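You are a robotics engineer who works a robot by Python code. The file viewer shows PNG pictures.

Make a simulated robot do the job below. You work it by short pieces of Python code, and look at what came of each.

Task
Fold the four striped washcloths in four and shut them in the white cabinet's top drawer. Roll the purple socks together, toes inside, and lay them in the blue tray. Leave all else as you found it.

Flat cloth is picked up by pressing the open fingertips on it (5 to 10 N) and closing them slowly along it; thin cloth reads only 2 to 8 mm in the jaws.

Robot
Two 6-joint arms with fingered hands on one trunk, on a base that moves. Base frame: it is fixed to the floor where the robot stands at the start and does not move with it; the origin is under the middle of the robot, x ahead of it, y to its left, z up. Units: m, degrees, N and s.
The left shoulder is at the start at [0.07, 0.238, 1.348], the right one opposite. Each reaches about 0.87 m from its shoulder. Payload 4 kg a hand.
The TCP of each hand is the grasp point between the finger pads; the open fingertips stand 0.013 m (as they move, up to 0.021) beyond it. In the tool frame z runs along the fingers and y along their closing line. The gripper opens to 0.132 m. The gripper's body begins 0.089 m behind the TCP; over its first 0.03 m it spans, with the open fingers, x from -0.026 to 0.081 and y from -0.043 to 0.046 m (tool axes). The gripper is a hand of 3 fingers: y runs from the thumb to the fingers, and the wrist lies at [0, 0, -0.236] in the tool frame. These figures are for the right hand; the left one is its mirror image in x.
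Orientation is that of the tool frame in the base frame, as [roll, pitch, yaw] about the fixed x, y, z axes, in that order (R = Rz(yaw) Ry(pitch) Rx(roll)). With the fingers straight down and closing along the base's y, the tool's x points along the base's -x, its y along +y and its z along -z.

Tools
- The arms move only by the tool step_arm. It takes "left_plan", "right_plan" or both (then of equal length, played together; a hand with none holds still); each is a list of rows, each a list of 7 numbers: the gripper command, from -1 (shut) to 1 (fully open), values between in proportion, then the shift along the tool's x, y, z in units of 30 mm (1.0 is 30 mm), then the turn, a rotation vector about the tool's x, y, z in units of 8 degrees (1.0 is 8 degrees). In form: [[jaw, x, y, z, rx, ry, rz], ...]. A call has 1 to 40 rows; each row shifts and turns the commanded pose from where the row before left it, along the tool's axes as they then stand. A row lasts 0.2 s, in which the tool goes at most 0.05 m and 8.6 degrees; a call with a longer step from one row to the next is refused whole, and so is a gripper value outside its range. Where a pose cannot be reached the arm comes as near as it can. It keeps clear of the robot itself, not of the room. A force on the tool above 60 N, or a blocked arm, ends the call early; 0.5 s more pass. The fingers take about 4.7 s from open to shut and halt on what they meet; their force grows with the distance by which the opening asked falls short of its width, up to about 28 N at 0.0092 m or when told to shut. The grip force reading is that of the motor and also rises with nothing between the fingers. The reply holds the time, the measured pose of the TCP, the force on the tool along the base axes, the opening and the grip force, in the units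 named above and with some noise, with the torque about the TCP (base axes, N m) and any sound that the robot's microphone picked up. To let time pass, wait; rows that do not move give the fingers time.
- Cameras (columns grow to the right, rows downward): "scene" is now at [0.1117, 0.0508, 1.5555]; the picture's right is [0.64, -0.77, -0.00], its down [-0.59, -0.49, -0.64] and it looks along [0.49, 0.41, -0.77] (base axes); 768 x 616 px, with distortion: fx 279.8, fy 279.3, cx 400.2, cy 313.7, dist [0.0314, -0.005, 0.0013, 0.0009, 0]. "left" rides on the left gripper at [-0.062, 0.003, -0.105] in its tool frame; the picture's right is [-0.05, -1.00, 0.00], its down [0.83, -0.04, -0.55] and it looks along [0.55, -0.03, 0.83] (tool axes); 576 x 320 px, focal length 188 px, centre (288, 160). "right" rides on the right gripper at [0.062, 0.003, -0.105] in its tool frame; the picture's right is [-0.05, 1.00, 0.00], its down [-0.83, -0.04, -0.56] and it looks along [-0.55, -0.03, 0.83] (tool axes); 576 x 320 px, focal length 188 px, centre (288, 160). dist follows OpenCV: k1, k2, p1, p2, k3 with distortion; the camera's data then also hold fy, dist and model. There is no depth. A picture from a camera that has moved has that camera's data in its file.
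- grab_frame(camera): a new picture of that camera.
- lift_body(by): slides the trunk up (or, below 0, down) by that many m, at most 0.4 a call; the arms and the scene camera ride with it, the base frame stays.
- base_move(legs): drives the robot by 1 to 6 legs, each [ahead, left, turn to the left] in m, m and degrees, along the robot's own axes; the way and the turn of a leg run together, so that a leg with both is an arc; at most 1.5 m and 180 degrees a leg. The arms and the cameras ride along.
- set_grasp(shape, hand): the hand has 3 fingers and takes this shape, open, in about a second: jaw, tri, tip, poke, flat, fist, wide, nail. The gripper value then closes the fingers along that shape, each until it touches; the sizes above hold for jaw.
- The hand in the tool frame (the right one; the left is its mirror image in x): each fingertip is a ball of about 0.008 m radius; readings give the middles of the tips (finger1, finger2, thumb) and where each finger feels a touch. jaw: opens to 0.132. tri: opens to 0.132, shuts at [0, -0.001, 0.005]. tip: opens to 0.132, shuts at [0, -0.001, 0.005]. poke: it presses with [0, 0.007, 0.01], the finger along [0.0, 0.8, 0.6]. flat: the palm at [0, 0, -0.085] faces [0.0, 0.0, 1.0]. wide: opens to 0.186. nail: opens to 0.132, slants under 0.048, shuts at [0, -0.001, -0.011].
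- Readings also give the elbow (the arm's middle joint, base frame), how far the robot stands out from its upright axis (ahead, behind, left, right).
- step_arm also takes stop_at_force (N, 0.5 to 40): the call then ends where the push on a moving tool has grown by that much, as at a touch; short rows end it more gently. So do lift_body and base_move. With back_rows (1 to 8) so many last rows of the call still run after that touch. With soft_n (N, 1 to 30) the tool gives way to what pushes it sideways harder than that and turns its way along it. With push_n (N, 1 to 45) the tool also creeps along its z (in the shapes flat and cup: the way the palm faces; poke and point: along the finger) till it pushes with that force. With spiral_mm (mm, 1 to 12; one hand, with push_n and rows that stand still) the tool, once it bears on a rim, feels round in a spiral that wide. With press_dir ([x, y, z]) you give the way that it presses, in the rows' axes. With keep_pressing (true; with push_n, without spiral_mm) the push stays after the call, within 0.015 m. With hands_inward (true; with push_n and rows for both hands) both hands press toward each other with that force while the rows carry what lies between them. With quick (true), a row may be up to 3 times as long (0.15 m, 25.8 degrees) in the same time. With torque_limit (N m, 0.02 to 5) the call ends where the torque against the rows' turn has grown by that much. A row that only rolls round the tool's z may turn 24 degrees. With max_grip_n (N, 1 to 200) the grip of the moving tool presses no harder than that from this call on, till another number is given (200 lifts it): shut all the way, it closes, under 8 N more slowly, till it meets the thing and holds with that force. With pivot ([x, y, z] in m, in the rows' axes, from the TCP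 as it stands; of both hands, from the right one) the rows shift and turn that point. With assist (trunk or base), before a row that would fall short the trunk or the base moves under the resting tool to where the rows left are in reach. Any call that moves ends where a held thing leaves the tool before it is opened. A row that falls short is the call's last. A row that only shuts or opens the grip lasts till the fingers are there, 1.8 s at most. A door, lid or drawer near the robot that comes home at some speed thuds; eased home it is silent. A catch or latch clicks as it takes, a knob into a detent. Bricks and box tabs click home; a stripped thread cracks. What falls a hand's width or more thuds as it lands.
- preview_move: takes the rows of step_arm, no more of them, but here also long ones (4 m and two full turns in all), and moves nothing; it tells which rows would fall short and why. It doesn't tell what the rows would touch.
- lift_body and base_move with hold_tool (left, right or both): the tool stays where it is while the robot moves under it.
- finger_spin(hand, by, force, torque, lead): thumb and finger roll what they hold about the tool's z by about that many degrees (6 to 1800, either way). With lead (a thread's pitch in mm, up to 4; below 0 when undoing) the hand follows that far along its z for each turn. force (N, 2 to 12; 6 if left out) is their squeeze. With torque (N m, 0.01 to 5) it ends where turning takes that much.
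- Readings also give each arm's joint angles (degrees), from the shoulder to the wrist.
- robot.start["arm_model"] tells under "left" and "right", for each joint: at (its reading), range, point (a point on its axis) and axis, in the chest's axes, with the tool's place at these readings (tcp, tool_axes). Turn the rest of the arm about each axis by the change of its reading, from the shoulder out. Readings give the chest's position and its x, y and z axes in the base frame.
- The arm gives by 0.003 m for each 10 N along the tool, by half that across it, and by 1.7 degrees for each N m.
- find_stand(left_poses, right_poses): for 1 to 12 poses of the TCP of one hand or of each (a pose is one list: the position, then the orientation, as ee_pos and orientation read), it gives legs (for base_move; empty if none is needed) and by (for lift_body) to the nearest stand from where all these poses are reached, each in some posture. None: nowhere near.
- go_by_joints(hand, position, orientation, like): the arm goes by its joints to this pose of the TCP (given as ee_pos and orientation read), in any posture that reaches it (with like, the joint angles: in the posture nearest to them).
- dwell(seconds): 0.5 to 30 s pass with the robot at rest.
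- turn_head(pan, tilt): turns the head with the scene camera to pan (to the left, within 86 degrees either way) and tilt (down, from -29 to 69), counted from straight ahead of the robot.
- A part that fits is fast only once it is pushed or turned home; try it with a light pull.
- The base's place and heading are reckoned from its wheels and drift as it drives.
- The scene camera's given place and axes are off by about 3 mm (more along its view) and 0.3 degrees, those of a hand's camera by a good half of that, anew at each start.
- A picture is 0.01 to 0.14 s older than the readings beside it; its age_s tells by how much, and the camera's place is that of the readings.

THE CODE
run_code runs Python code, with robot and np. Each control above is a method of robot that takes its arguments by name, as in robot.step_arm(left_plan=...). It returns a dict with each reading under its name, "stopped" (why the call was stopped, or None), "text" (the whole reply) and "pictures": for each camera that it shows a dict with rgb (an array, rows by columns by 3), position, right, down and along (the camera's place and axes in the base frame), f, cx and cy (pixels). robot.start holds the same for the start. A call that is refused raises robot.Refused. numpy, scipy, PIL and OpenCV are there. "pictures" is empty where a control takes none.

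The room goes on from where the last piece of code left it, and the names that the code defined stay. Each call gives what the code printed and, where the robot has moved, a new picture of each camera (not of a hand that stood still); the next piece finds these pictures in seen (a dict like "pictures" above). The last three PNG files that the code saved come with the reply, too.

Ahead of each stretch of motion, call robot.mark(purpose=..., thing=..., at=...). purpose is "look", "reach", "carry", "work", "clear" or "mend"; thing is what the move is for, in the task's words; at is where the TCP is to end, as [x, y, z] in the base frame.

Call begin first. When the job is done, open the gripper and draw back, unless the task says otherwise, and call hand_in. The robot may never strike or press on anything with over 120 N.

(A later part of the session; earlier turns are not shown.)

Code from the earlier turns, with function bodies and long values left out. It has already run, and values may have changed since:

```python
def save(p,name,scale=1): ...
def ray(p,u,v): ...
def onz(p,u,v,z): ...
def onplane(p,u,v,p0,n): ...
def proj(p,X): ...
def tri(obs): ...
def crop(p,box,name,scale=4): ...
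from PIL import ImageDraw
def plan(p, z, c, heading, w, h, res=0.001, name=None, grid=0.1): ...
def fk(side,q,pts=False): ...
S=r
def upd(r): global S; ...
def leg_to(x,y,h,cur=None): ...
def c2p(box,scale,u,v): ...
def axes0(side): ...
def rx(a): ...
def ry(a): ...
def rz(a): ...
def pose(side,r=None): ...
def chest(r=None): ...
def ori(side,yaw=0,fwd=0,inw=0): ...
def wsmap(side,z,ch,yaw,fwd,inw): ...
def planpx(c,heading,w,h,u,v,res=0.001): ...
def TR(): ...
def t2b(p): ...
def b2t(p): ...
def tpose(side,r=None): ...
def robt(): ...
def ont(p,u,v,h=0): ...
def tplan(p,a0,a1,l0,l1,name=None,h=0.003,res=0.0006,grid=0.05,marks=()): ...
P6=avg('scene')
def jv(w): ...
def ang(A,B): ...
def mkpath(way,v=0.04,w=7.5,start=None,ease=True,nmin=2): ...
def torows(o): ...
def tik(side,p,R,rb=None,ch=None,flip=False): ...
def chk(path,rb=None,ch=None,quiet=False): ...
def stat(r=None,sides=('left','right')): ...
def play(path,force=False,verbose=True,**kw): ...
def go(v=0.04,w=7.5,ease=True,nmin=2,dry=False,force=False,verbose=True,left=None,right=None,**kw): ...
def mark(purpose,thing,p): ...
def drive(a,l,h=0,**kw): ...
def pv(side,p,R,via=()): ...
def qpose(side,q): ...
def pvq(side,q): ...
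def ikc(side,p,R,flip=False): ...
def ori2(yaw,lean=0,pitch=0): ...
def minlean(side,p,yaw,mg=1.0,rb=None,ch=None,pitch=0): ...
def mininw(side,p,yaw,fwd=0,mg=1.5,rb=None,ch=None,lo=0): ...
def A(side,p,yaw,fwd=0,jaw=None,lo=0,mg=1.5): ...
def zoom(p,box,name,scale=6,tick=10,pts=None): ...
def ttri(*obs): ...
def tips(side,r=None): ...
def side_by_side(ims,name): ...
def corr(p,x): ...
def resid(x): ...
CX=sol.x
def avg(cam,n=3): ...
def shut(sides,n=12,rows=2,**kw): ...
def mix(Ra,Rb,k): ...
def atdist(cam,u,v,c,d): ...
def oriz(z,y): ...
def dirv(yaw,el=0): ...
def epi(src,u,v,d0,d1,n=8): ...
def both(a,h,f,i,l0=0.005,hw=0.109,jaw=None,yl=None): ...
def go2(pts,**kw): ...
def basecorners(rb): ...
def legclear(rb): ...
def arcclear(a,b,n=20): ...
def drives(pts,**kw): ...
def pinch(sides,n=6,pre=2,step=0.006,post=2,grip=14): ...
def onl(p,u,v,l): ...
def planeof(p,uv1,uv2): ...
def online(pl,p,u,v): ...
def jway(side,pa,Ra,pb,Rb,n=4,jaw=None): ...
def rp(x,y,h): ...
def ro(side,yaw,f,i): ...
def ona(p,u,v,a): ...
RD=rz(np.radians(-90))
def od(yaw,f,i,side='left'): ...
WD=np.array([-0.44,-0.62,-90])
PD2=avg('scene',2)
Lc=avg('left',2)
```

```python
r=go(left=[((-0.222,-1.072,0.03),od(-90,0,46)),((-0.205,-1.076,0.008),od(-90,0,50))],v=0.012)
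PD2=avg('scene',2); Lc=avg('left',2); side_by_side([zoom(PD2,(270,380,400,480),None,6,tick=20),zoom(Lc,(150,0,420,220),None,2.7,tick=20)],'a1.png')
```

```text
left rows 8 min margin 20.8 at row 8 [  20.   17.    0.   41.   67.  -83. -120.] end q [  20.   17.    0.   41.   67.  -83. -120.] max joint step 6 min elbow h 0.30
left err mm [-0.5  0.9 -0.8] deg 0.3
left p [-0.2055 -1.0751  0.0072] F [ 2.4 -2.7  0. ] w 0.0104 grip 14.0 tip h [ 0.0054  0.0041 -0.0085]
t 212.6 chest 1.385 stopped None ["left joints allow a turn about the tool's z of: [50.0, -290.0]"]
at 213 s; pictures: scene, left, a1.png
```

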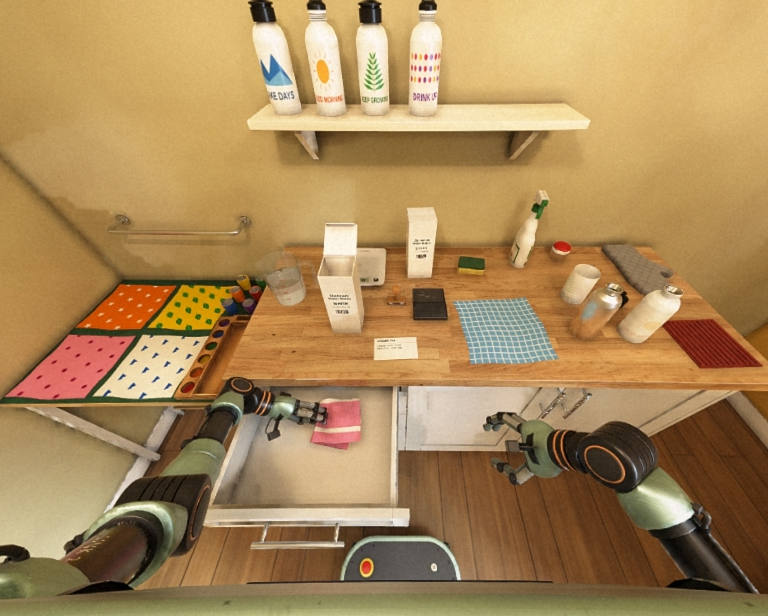

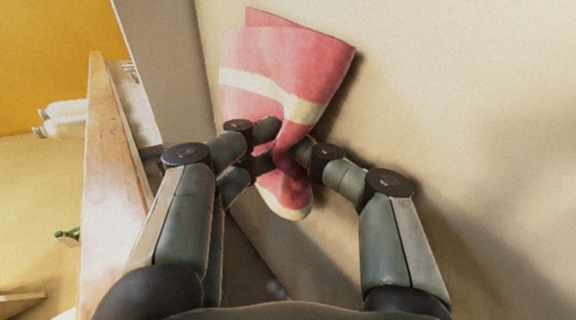

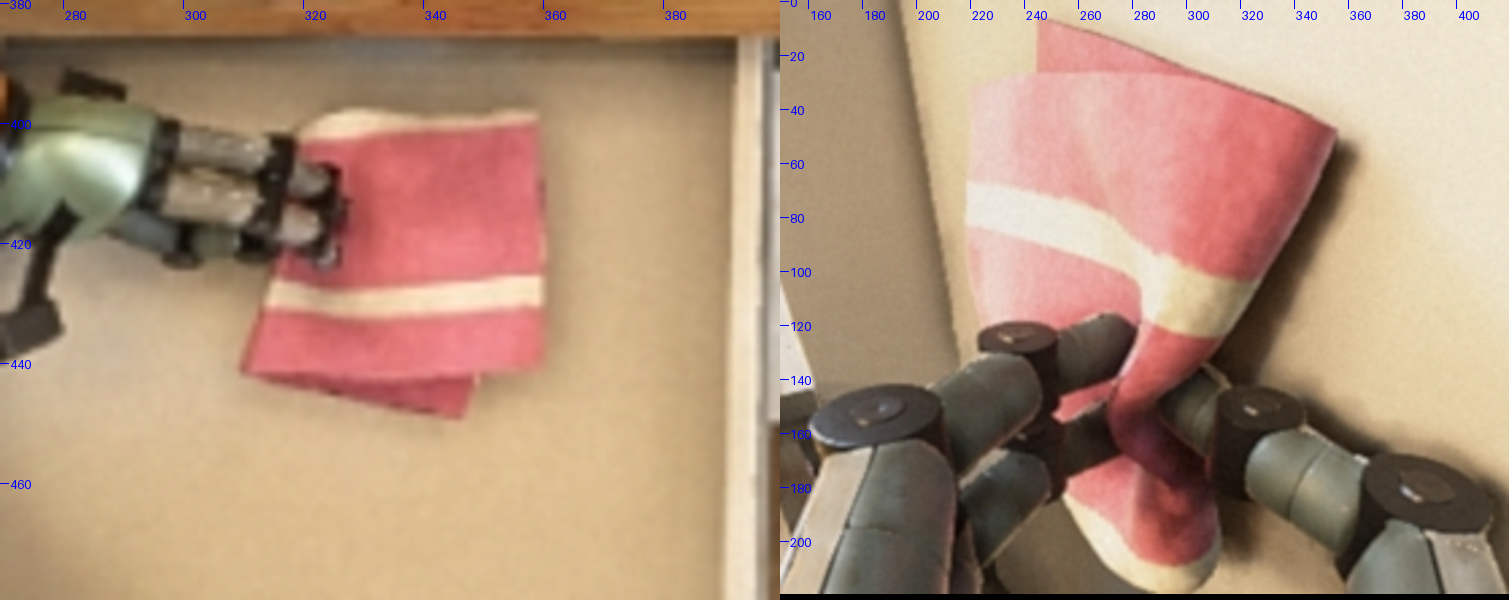

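```python
def dplan(p,name,a0=-0.43,a1=0.0,l0=-1.22,l1=-0.84,h=-0.02,res=0.0005):
    im=tplan(p,a0,a1,l0,l1,None,h=h,res=res,grid=0).rotate(90,expand=True); d=ImageDraw.Draw(im)
    # now: up = -l (away from the robot), left = +a
    for a in np.arange(np.ceil(a0/0.05)*0.05,a1+1e-6,0.05):
        u=(a1-a)/res; d.text((u-14,im.height-16),"%.2f"%a,fill=(0,0,200),font_size=13)
        for l in np.arange(np.ceil(l0/0.05)*0.05,l1+1e-6,0.05):
            v=(l-l0)/res; d.line([u-3,v,u+3,v],fill=(0,0,0)); d.line([u,v-3,u,v+3],fill=(0,0,0)); d.text((2,v-12),"%.2f"%l,fill=(0,0,200),font_size=13)
    if name: im.save(name)
    return im
PD2=avg('scene',4); dplan(PD2,'a1.png',a0=-0.4,a1=-0.12,l0=-1.2,l1=-0.95,res=0.0003)
print('lower near',ttri((PD2,346.5,449),(Lc,245,6)),'upper near',ttri((PD2,360,441),(Lc,220,27)),'fold near',ttri((PD2,309.5,441.5),(Lc,356,48)))
```

```text
lower near (array([-0.2876, -0.9978, -0.0144]), array([0. , 0.1])) upper near (array([-0.3235, -1.014 , -0.0076]), array([1. , 3.2])) fold near (array([-0.1824, -1.0167, -0.0102]), array([0.1, 0.9]))
at 213 s; pictures: a1.png
```

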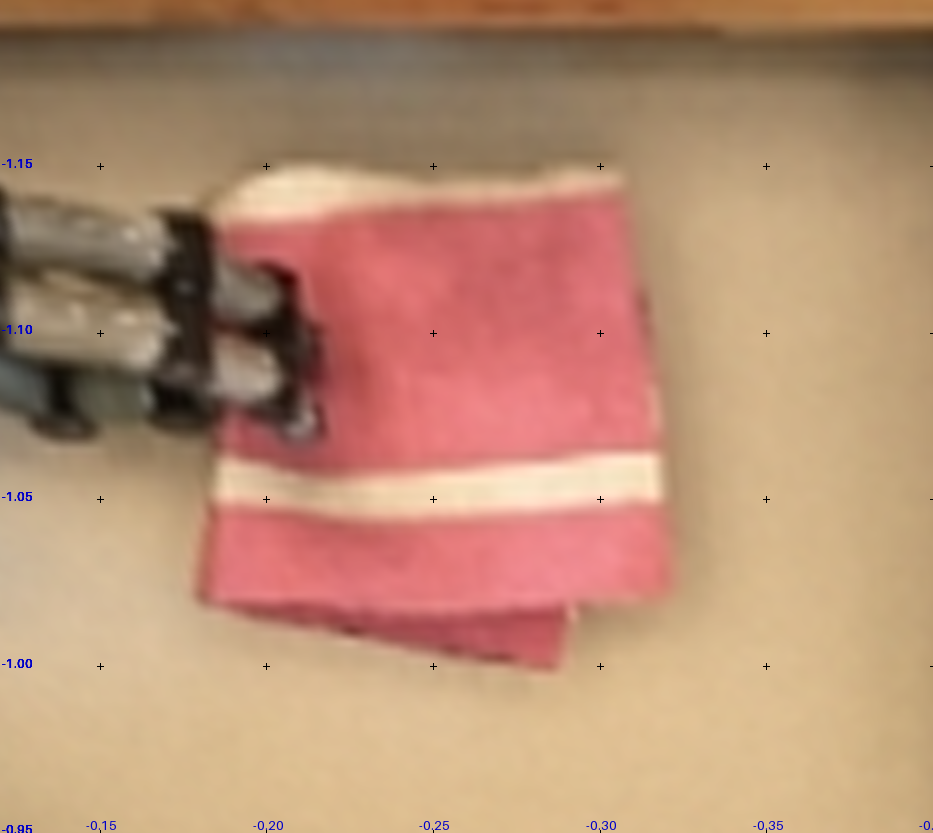

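```python
mark('mend','pink striped washcloth',(-0.215,-1.04,0.04))
r=go(left=[((-0.222,-1.07,0.04),od(-90,0,50)),((-0.22,-1.04,0.042),od(-90,0,50))],v=0.012)
PD2=avg('scene',3); Lc=avg('left',2); side_by_side([dplan(PD2,None,a0=-0.4,a1=-0.12,l0=-1.2,l1=-0.95,res=0.0004),zoom(Lc,(150,0,420,220),None,2.7,tick=20)],'a1.png')
```

```text
left rows 8 min margin 23.8 at row 1 [  18.   17.    0.   44.   67.  -83. -118.] end q [   6.   19.    0.   66.   70.  -85. -108.] max joint step 5 min elbow h 0.31
left err mm [ 0.5 -0.6  0.4] deg 0.1
left p [-0.2195 -1.0406  0.0424] F [ 2.4 -2.6 -0.5] w 0.0104 grip 14.3 tip h [0.0405 0.0394 0.0267]
t 214.6 chest 1.385 stopped None ["left joints allow a turn about the tool's z of: [60.0, -280.0]"]
at 215 s; pictures: scene, left, a1.png
```

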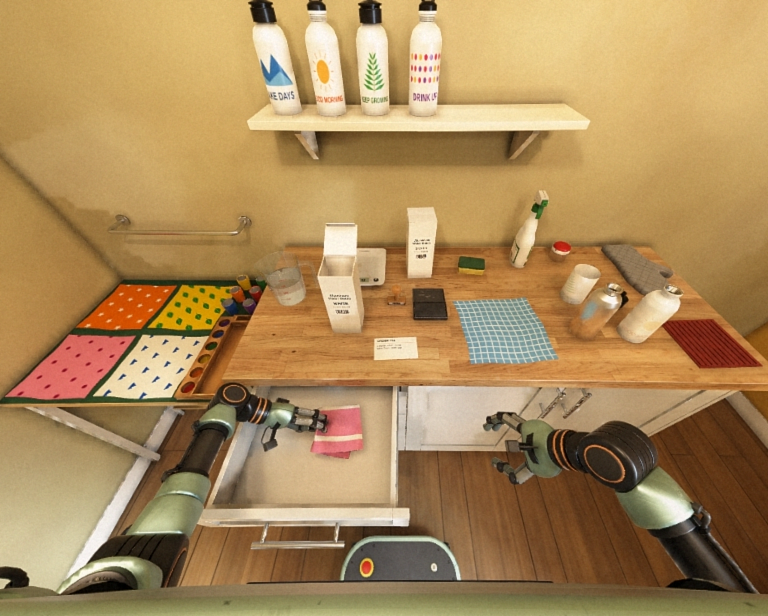

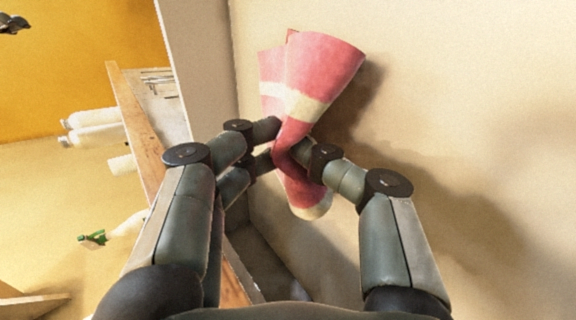

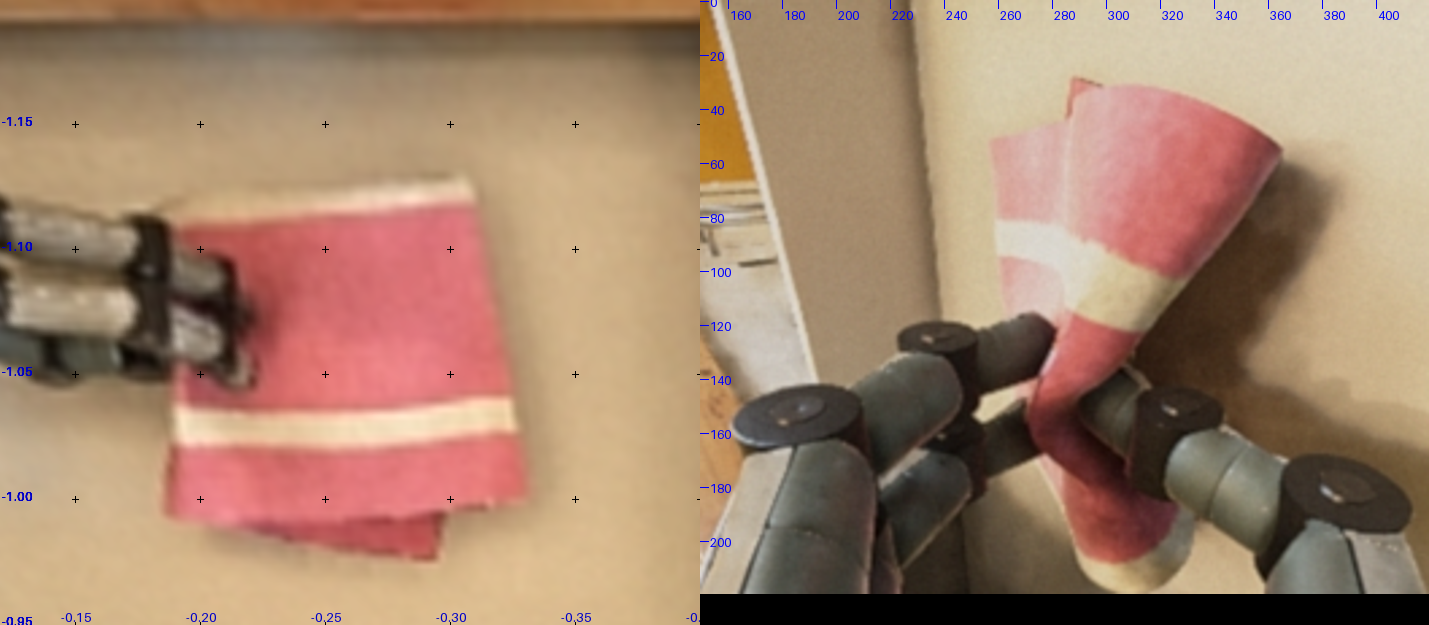

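```python
mark('carry','pink striped washcloth',(-0.208,-1.08,0.004))
r=go(left=[((-0.216,-1.078,0.035),od(-90,0,50)),((-0.206,-1.082,0.003),od(-90,0,50))],v=0.012,verbose=False)
mark('clear','pink striped washcloth',(-0.2,-1.03,0.1))
r=go(left=[((-0.206,-1.082,0.006),None,0.026),((-0.175,-1.08,0.02),None,0.03),((-0.16,-1.06,0.07),od(-70,0,40),0.03),((-0.2,-1.03,0.11),od(-30,0,25),0.03)],v=[0.01,0.012,0.025,0.025])
PD2=avg('scene',4); Lc=avg('left',2); dplan(PD2,'a1.png',a0=-0.4,a1=-0.12,l0=-1.2,l1=-0.95,res=0.0003,h=-0.015)
```

```text
left rows 18 min margin 16.3 at row 1 [  22.   17.    0.   36.   66.  -82. -122.] end q [ -1.  19.   0. 100.  44. -96. -23.] max joint step 13 min elbow h 0.30
left err mm [-0.3 -0.5 -0.1] deg 0.2
left p [-0.2003 -1.0305  0.1099] F [ 1.7 -1.1  0.4] w 0.0302 grip 0.1 tip h [0.1067 0.0976 0.093 ]
t 221.4 chest 1.385 stopped None ["left joints allow a turn about the tool's z of: [140.0, -190.0]"]
at 221 s; pictures: scene, left, a1.png
```

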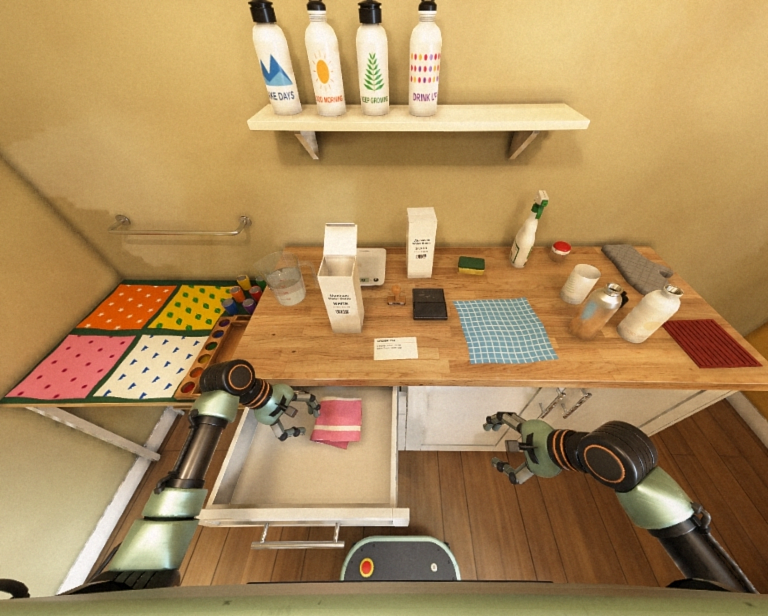

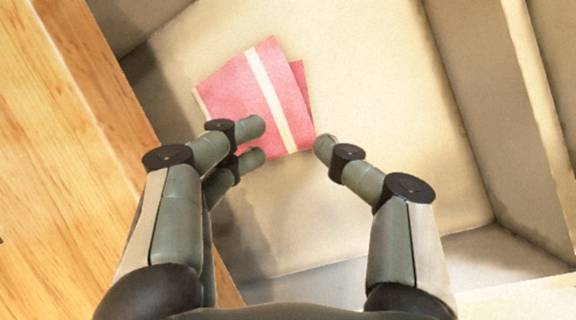

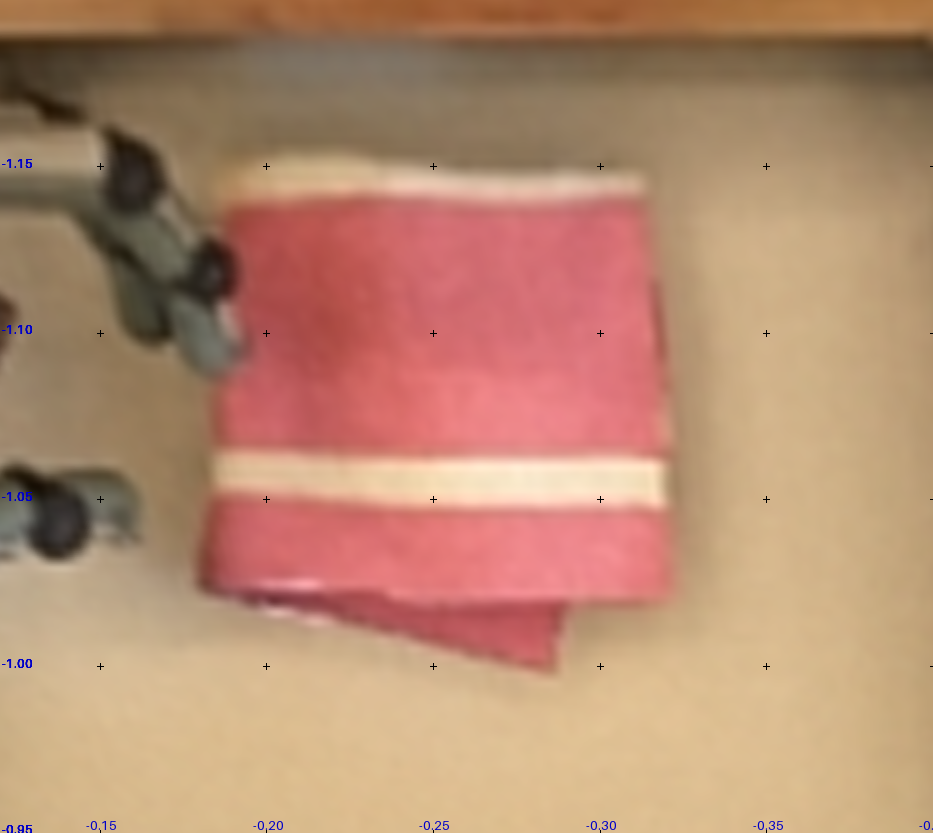

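```python
mark('mend','pink striped washcloth',(-0.31,-1.015,-0.012))
Rn=od(0,0,23)
r=go(left=[((-0.30,-1.03,0.06),od(-5,0,24),0.004),((-0.352,-1.028,0.015),Rn,0.003)],v=0.03,verbose=False)
r=go(left=[((-0.352,-1.028,-0.022),Rn)],v=0.005,ease=False,stop_at_force=2.5)
print(tips('left'))
```

```text
left rows 8 min margin -0.1 at row 1 [ -0.  -9.   0.  84.  14. -84.  -2.] end q [  1.  -9.   0.  76.  15. -78.  -3.] max joint step 1 min elbow h 0.29
left err mm [ 1.5 -0.3 22.7] deg 0.2
left p [-0.3505 -1.0283  0.0007] F [ 2.4 -1.1  1.6] w 0.0028 grip 0.0 tip h [-0.0073 -0.0159 -0.0113]
t 225.6 chest 1.385 stopped stopped in row 5 (left hand): the force on the tool changed by as much as was asked; the commanded pose now lies on the row's line, as far along as the tool got ['left_touch: [-, [0.0165, 0.008, 0.0137], -]', "left joints allow a turn about the tool's z of: [170.0, -170.0]", "stopped in row 5 (left hand): the force on the tool changed by as much as was asked; the commanded pose now lies on the row's line, as far along as the tool got"]
[[-0.3641 -1.0384  0.0007]
 [-0.3415 -1.0377 -0.0079]
 [-0.3513 -1.017  -0.0033]]
at 226 s; pictures: scene, left
```

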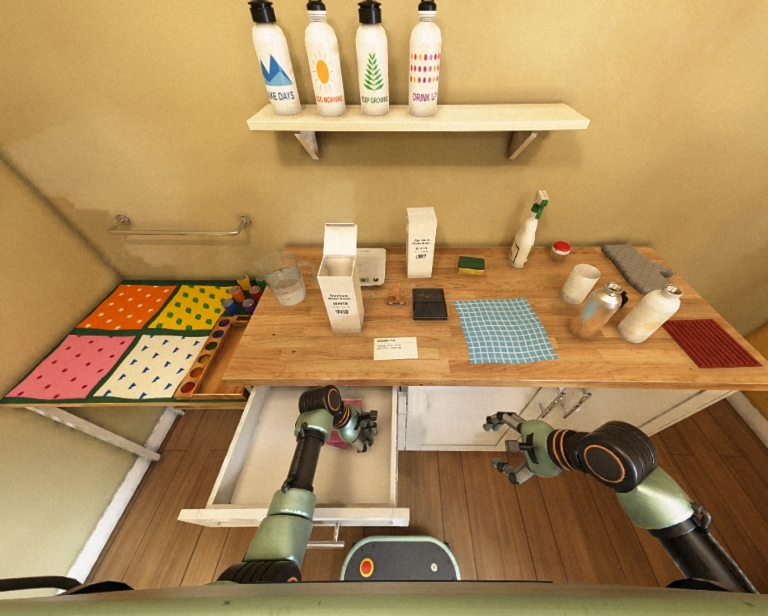

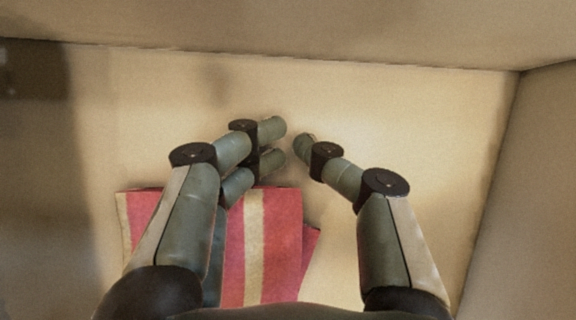

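```python
HF=-0.017
p0,R0=tpose('left')
r=go(left=[((-0.338,-1.027,p0[2]+0.0005),R0),((-0.312,-1.017,p0[2]+0.001),R0)],v=0.006)
Lc=avg('left',3); dplan(Lc,'a1.png',a0=-0.4,a1=-0.12,l0=-1.2,l1=-0.95,res=0.0004,h=-0.005); save(Lc,'a2.png',2)
```

```text
left rows 9 min margin 0.6 at row 1 [  0.  -9.   0.  82.  15. -82.  -2.] end q [ -2.  -4.   0.  85.  20. -83.  -2.] max joint step 1 min elbow h 0.29
left err mm [-0.1 -0.1  0.3] deg 0.1
left p [-0.3121 -1.0171  0.002 ] F [ 1.2 -1.4  0.5] w 0.0031 grip 0.0 tip h [-0.006  -0.0163 -0.01  ]
t 227.9 chest 1.385 stopped None ["left joints allow a turn about the tool's z of: [170.0, -170.0]"]
at 228 s; pictures: scene, left, a1.png, a2.png
```

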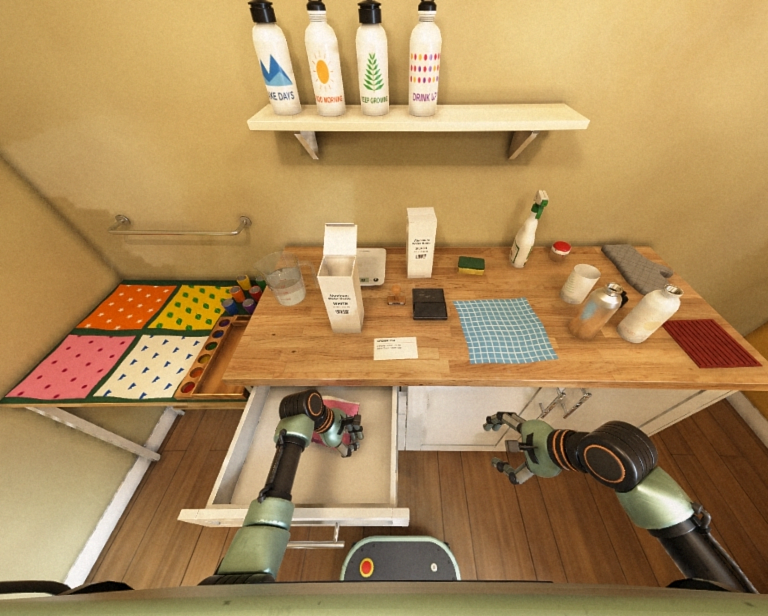

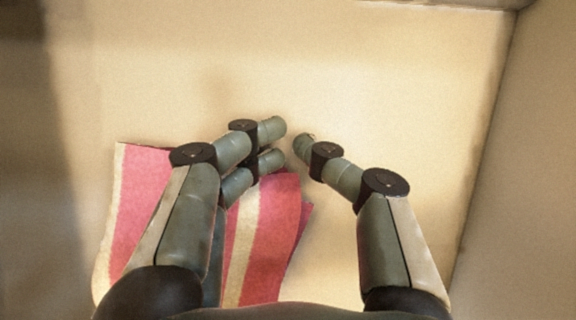

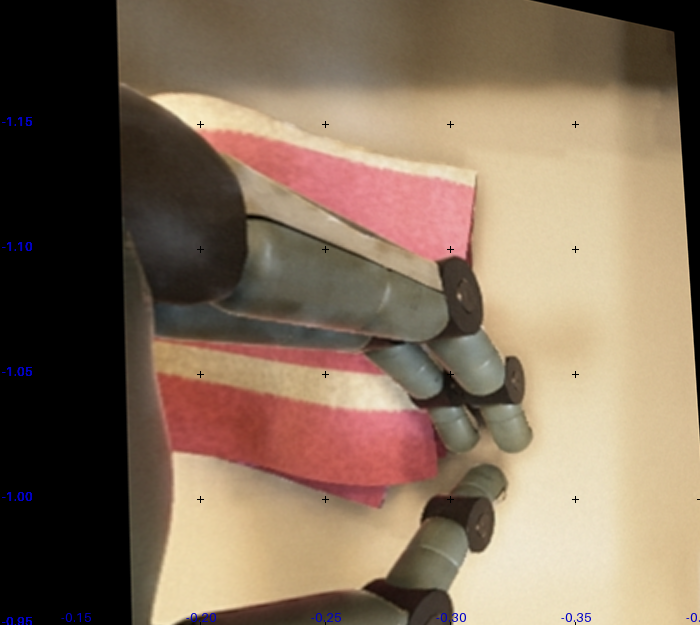

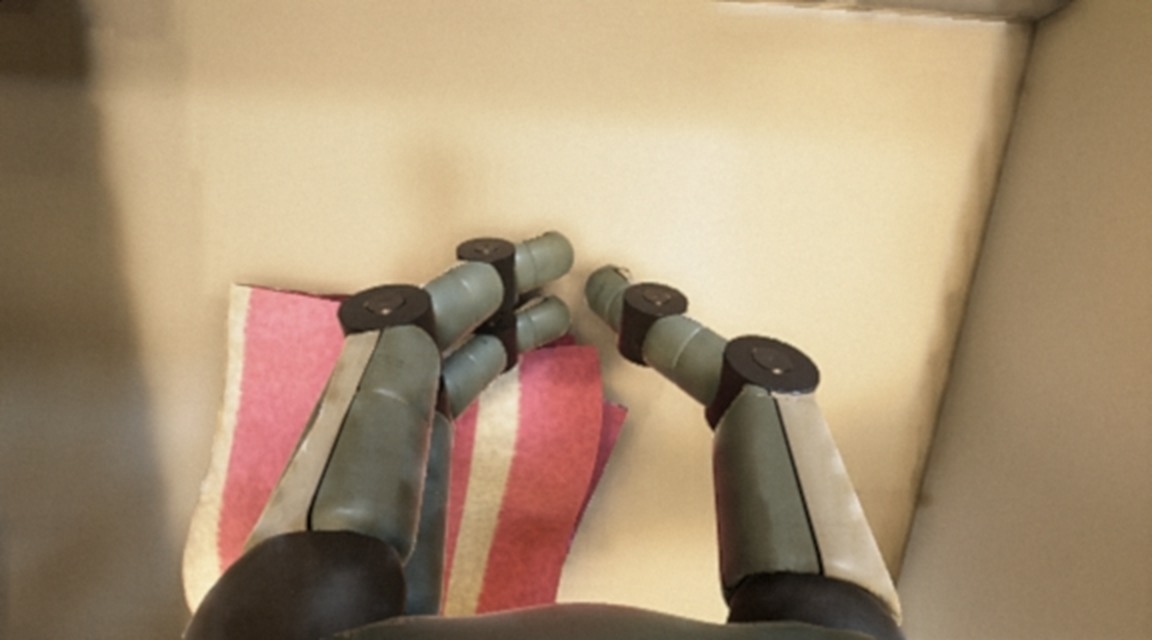

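```python
r=go(left=[((-0.292,-1.012,p0[2]+0.001),R0)],v=0.006,verbose=False)
mark('clear','pink striped washcloth',(-0.25,-0.96,0.19))
r=go(left=[((-0.30,-1.008,0.02),R0,0.003),((-0.29,-0.99,0.10),od(-10,5,24),0.02),((-0.22,-0.96,0.19),od(-20,20,22),0.045)],v=[0.012,0.03,0.035])
PD2=avg('scene',4); Lc=avg('left',3)
side_by_side([dplan(PD2,None,a0=-0.37,a1=-0.12,l0=-1.2,l1=-0.95,res=0.0004,h=-0.003),dplan(Lc,None,a0=-0.37,a1=-0.12,l0=-1.2,l1=-0.95,res=0.0004,h=-0.003)],'a1.png')
```

```text
left rows 11 min margin 7.4 at row 3 [ -5.  -2.   0.  92.  21. -87.  -2.] end q [-28.  34.   0. 135.  43. -75.  -1.] max joint step 11 min elbow h 0.29
left err mm [-0.3  0.9  1. ] deg 0.2
left p [-0.2203 -0.9591  0.191 ] F [ 0.8 -1.2  0.9] w 0.0434 grip 0.0 tip h [0.1945 0.1889 0.165 ]
t 232.2 chest 1.385 stopped None ["left joints allow a turn about the tool's z of: [170.0, -170.0]"]
at 232 s; pictures: scene, left, a1.png
```

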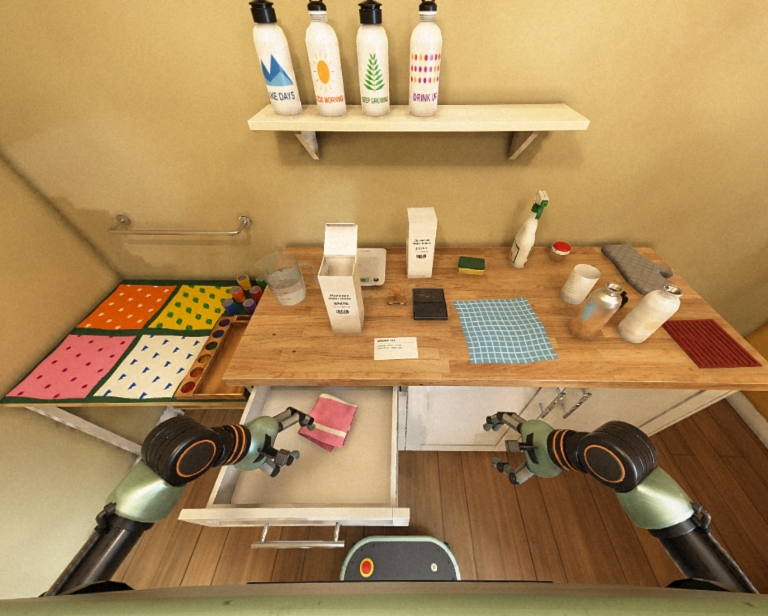

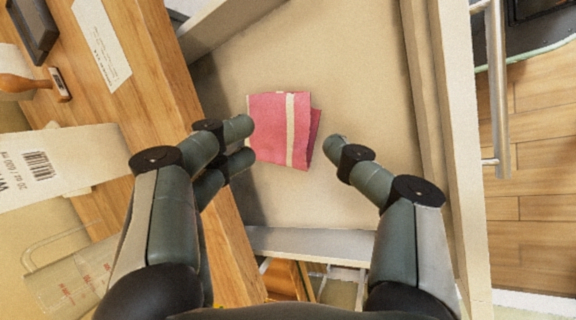

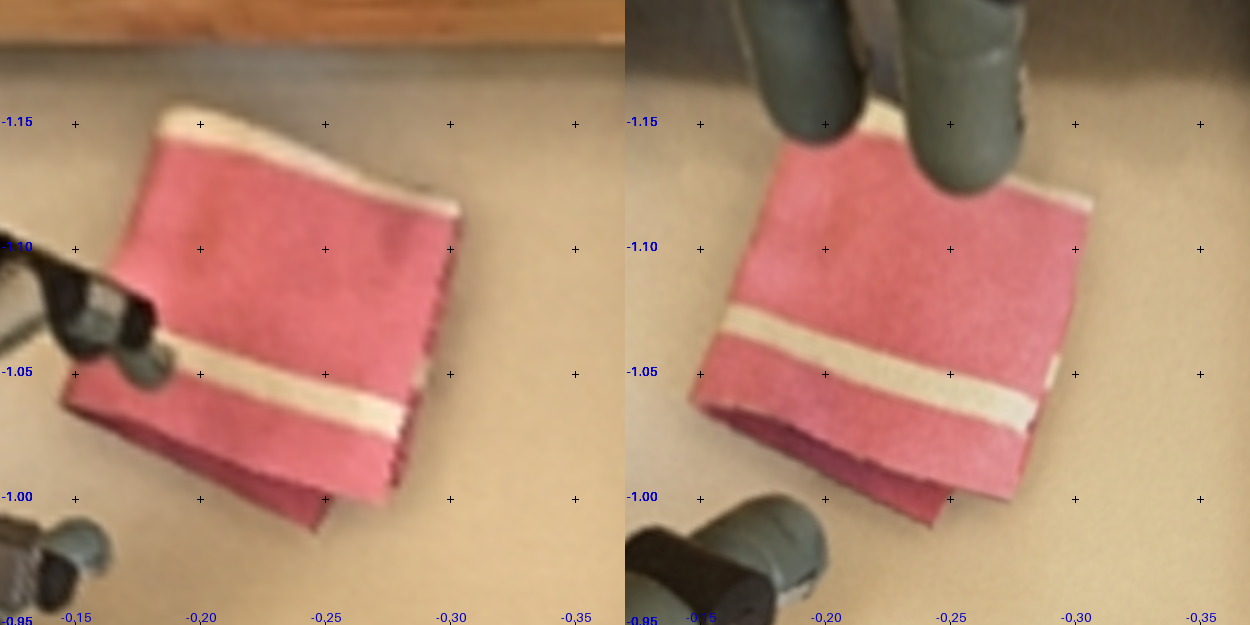

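```python
W1,W2=(-0.46,-0.25,-45),(-0.275,0.12,0)
print(arcclear(robt(),W1),arcclear(W1,W2))
assert min(arcclear(robt(),W1),arcclear(W1,W2))>0.033
mark('reach','green striped washcloth',(0.41,-0.03,0.05))
drives([W1,W2]); stat()
Ps=avg('scene',4); tplan(Ps,-0.05,0.66,-0.36,0.36,'a1.png',res=0.0007,h=0.003)
```

```text
0.156 0.038
robot at [-0.278   0.1303  1.    ] None
left p [0.0576 0.3515 0.1906] F [0.8 1.  0.5] w 0.0437 grip 0.1 tip h [0.194  0.1885 0.1646]
right p [ 0.0546 -0.0625  0.1909] F [-0.3 -0.1  0. ] w 0.049 grip 0.0 tip h [0.1939 0.1854 0.168 ]
t 237.3 chest 1.385 stopped None []
at 237 s; pictures: scene, right, left, a1.png
```

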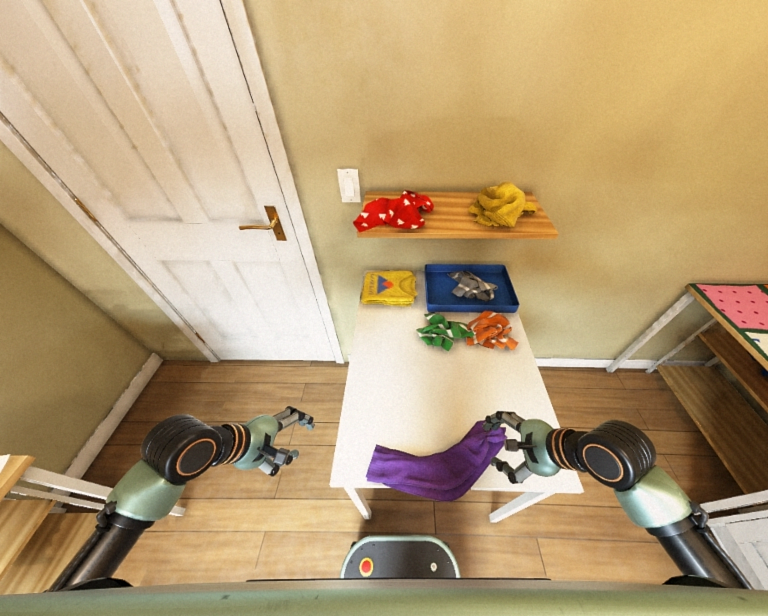

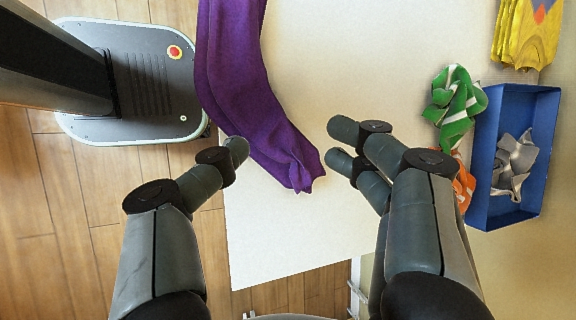

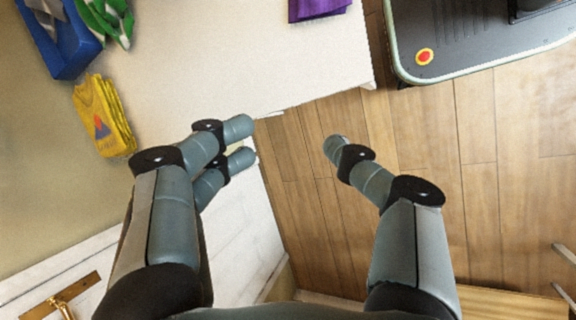

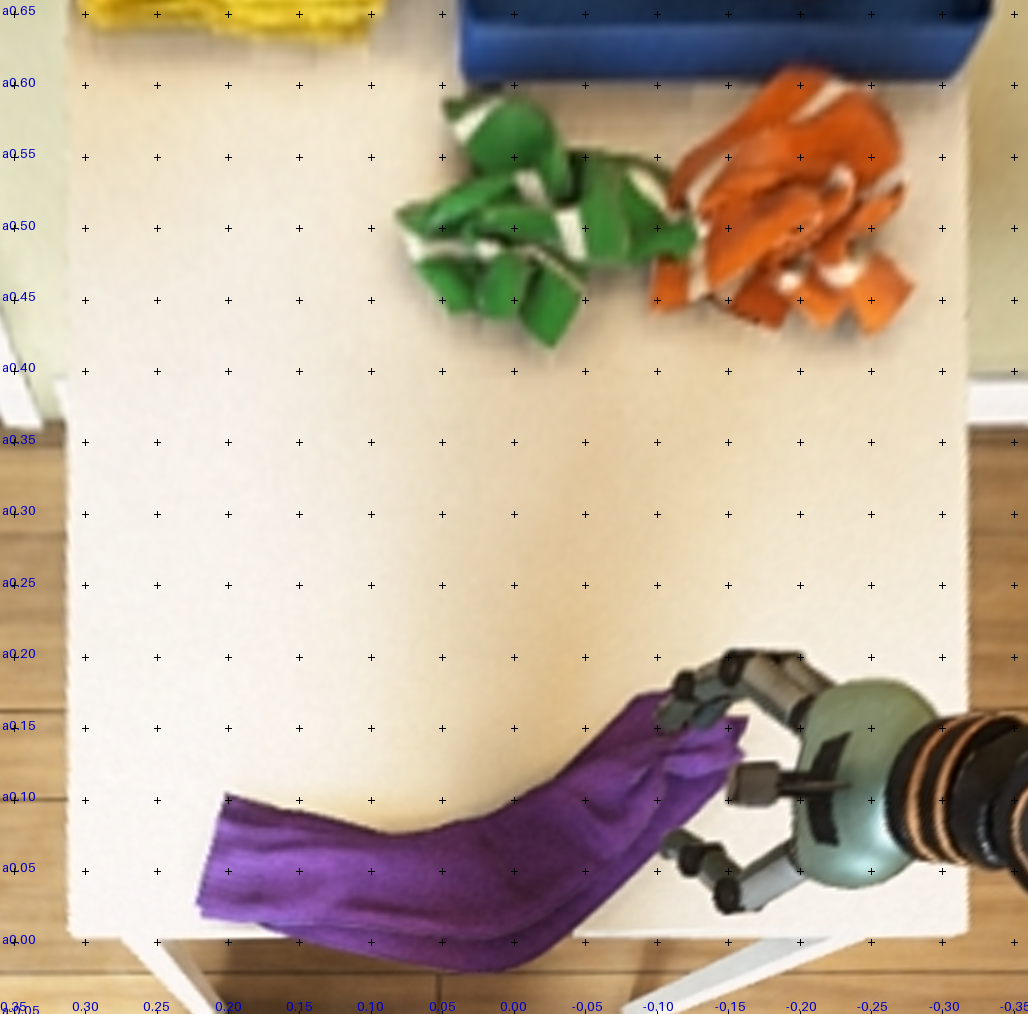

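```python
upd(robot.lift_body(by=-0.04))
Rg=ori2(3,0,46); G=np.array([0.427,-0.024,0.016])
print(tik('right',G,Rg)[:2])
r=go(right=[((0.22,-0.05,0.14),mix(tpose('right')[1],Rg,0.6),0.04),(G-0.075*Rg[:,2],Rg,0.035)])
Rc=avg('right',3); Ps=avg('scene',3)
zoom(Rc,(150,0,450,240),'a1.png',4,tick=20,pts=[G,(0.41,-0.028,0.011)])
```

```text
(array([ 27.1656,  -6.8012,   0.    ,  45.8627, -10.9132, -27.4024,   6.1264]), np.float64(5.499624539846453))
right rows 11 min margin 0.4 at row 11 [ 12.  -9.   0.  77.  -9. -43.  -0.] end q [ 12.  -9.   0.  77.  -9. -43.  -0.] max joint step 9 min elbow h 0.25
right err mm [ 0.8 -2.  -0.2] deg 0.3
right p [ 0.3739 -0.0288  0.0679] F [-0.6 -0.6 -0.3] w 0.0353 grip 0.0 tip h [0.0743 0.0743 0.0379]
t 241.8 chest 1.345 stopped None ["right joints allow a turn about the tool's z of: [170.0, -170.0]"]
at 242 s; pictures: scene, right, left, a1.png
```

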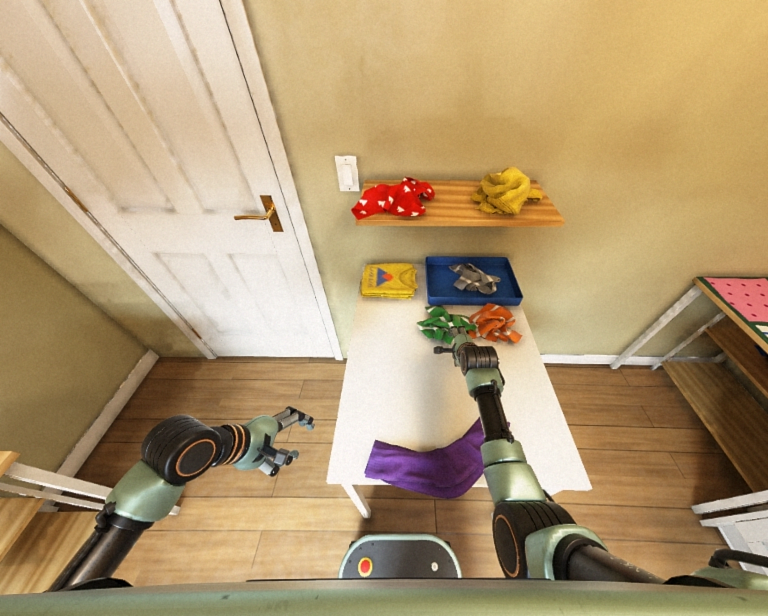

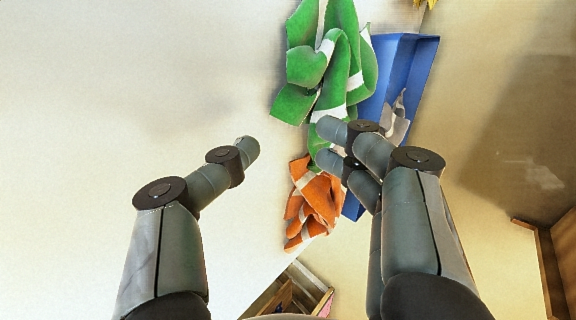

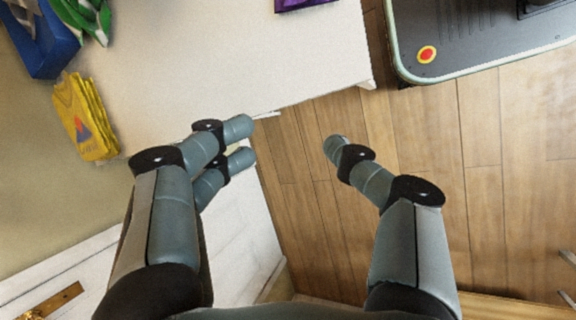

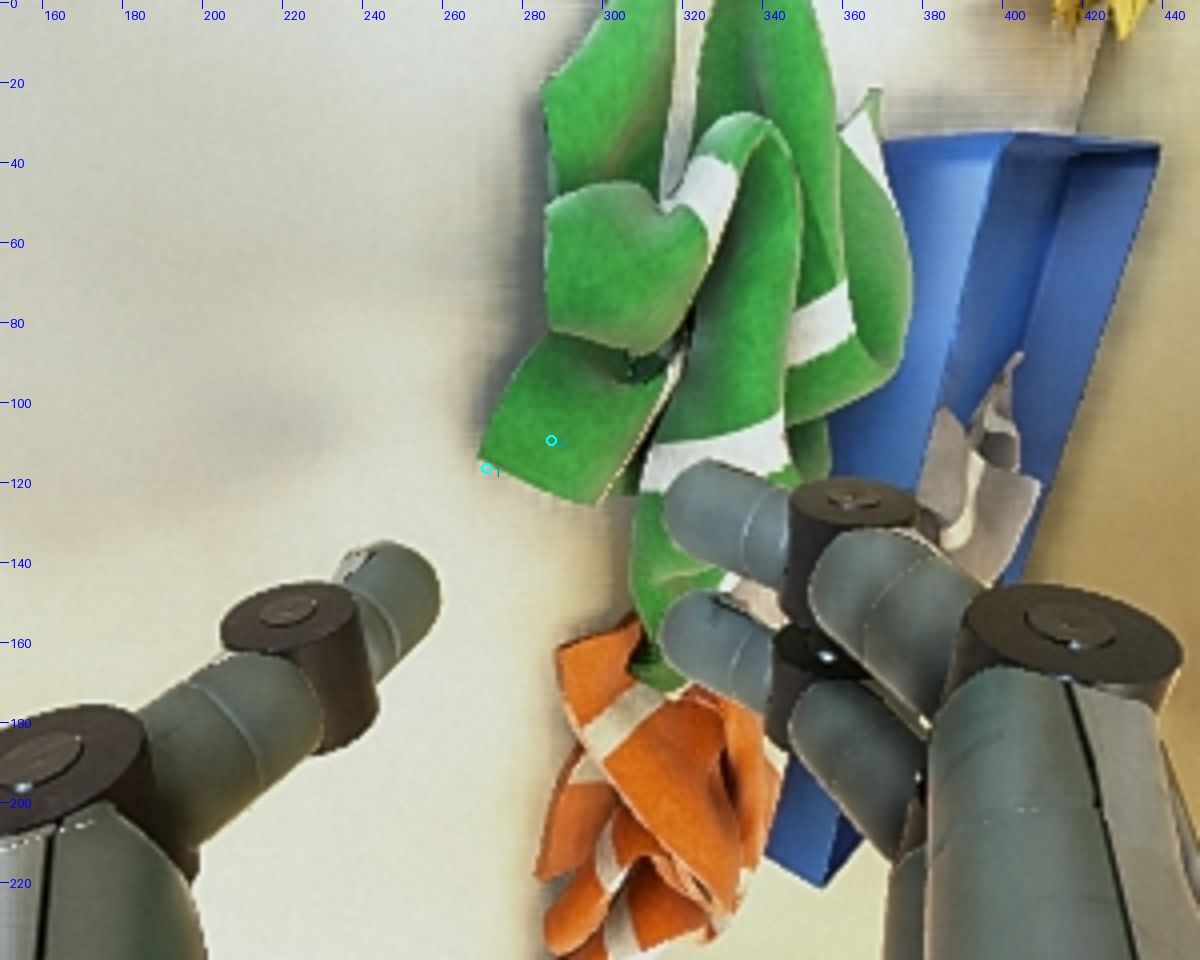

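```python
# earlier view of the same, untouched cloth (taken during the pink job)
zoom(Ps,(410,295,480,350),'a1.png',12,tick=10,pts=epi(Rc,269,114,0.16,0.23)+epi(Rc,298,125,0.16,0.23))
for uv in [(269,114),(298,125),(287,83),(321,86)]:
    print(uv,[np.round(ont(Rc,*uv,h),3) for h in (0.004,0.012,0.02,0.03)])
plan6=tplan(corr(P6,CX),0.38,0.62,-0.16,0.1,None,res=0.0004,h=0.01); plan5=tplan(Rc,0.38,0.62,-0.16,0.1,None,res=0.0004,h=0.01)
side_by_side([plan6,plan5],'a2.png')
```

```text
(269, 114) [array([ 0.413, -0.028,  0.004]), array([ 0.407, -0.024,  0.012]), array([ 0.4  , -0.021,  0.02 ]), array([ 0.392, -0.017,  0.03 ])]
(298, 125) [array([ 0.457, -0.051,  0.004]), array([ 0.448, -0.047,  0.012]), array([ 0.438, -0.042,  0.02 ]), array([ 0.427, -0.036,  0.03 ])]
(287, 83) [array([ 0.439, -0.002,  0.004]), array([ 0.431, -0.001,  0.012]), array([0.423, 0.001, 0.02 ]), array([0.413, 0.004, 0.03 ])]
(321, 86) [array([ 0.498, -0.013,  0.004]), array([ 0.487, -0.011,  0.012]), array([ 0.475, -0.008,  0.02 ]), array([ 0.461, -0.005,  0.03 ])]
at 242 s; pictures: a1.png, a2.png
```

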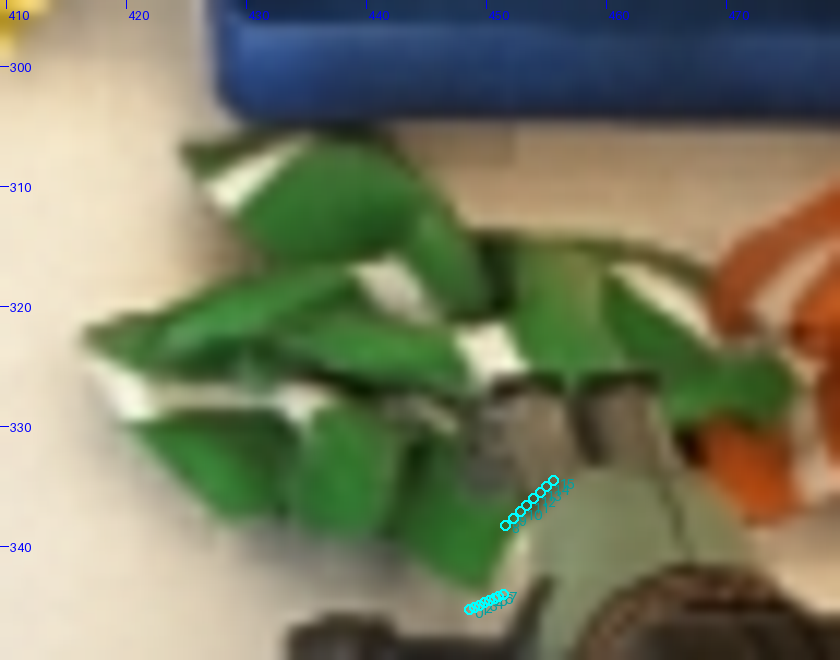

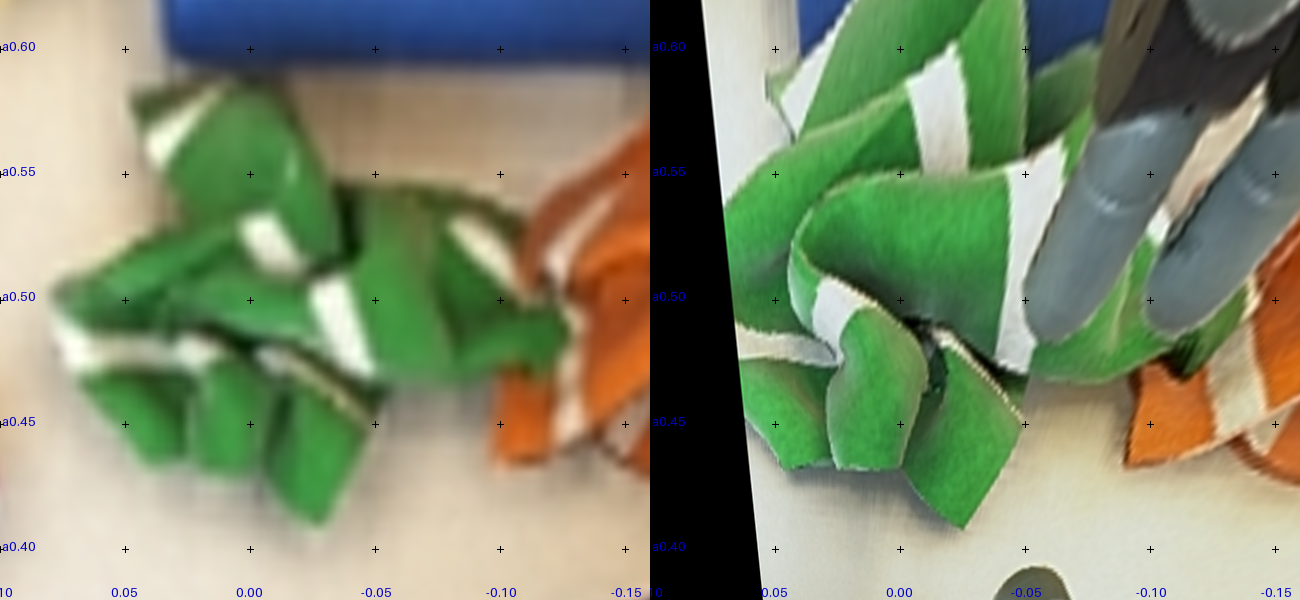

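```python
Rg=ori2(2,0,34)
mark('reach','green striped washcloth',(0.43,-0.025,0.024))
r=go(right=[((0.408,-0.026,0.04),Rg,0.03)],v=0.02,verbose=False)
r=go(right=[((0.408,-0.026,0.018),Rg,0.03)],v=0.004,ease=False,stop_at_force=2)
p0,R0=tpose('right'); print(tips('right'),S.get('right_touch'))
r=go(right=[(p0+np.array([0.02,0,0.0005]),R0,0.03)],v=0.005)
Rc=avg('right',2); zoom(Rc,(200,60,380,220),'a1.png',6,tick=20)
```

```text
right rows 6 min margin 5.0 at row 1 [ 28.  -7.   0.  55.  -9. -49.   5.] end q [ 29.  -7.   0.  49.  -9. -45.   5.] max joint step 1 min elbow h 0.30
right err mm [ 0.3  0.2 10.8] deg 0.2
right p [ 0.4083 -0.0258  0.0288] F [-0.7 -0.1 -0.2] w 0.0308 grip 0.0 tip h [0.0296 0.0294 0.0036]
t 244.7 chest 1.345 stopped stopped in row 5 (right hand): the force on the tool changed by as much as was asked; the commanded pose now lies on the row's line, as far along as the tool got ["right joints allow a turn about the tool's z of: [160.0, -170.0]", "stopped in row 5 (right hand): the force on the tool changed by as much as was asked; the commanded pose now lies on the row's line, as far along as the tool got"]
[[ 0.4296 -0.0132  0.0376]
 [ 0.4308 -0.0365  0.0374]
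 [ 0.3904 -0.0262  0.0116]] None
right rows 7 min margin 5.4 at row 1 [ 29.  -7.   0.  52.  -9. -47.   5.] end q [ 34.  -7.   0.  43.  -9. -44.   6.] max joint step 2 min elbow h 0.30
right err mm [-0.2  0.1 -0.4] deg 0.0
right p [ 0.4281 -0.0258  0.0289] F [-0.8 -0.2  0.3] w 0.0308 grip 0.0 tip h [0.0297 0.0295 0.0037]
t 246.4 chest 1.345 stopped None ['right_touch: [-, -, [0.0012, -0.0277, 0.0138]]', "right joints allow a turn about the tool's z of: [160.0, -170.0]"]
at 246 s; pictures: scene, right, a1.png
```

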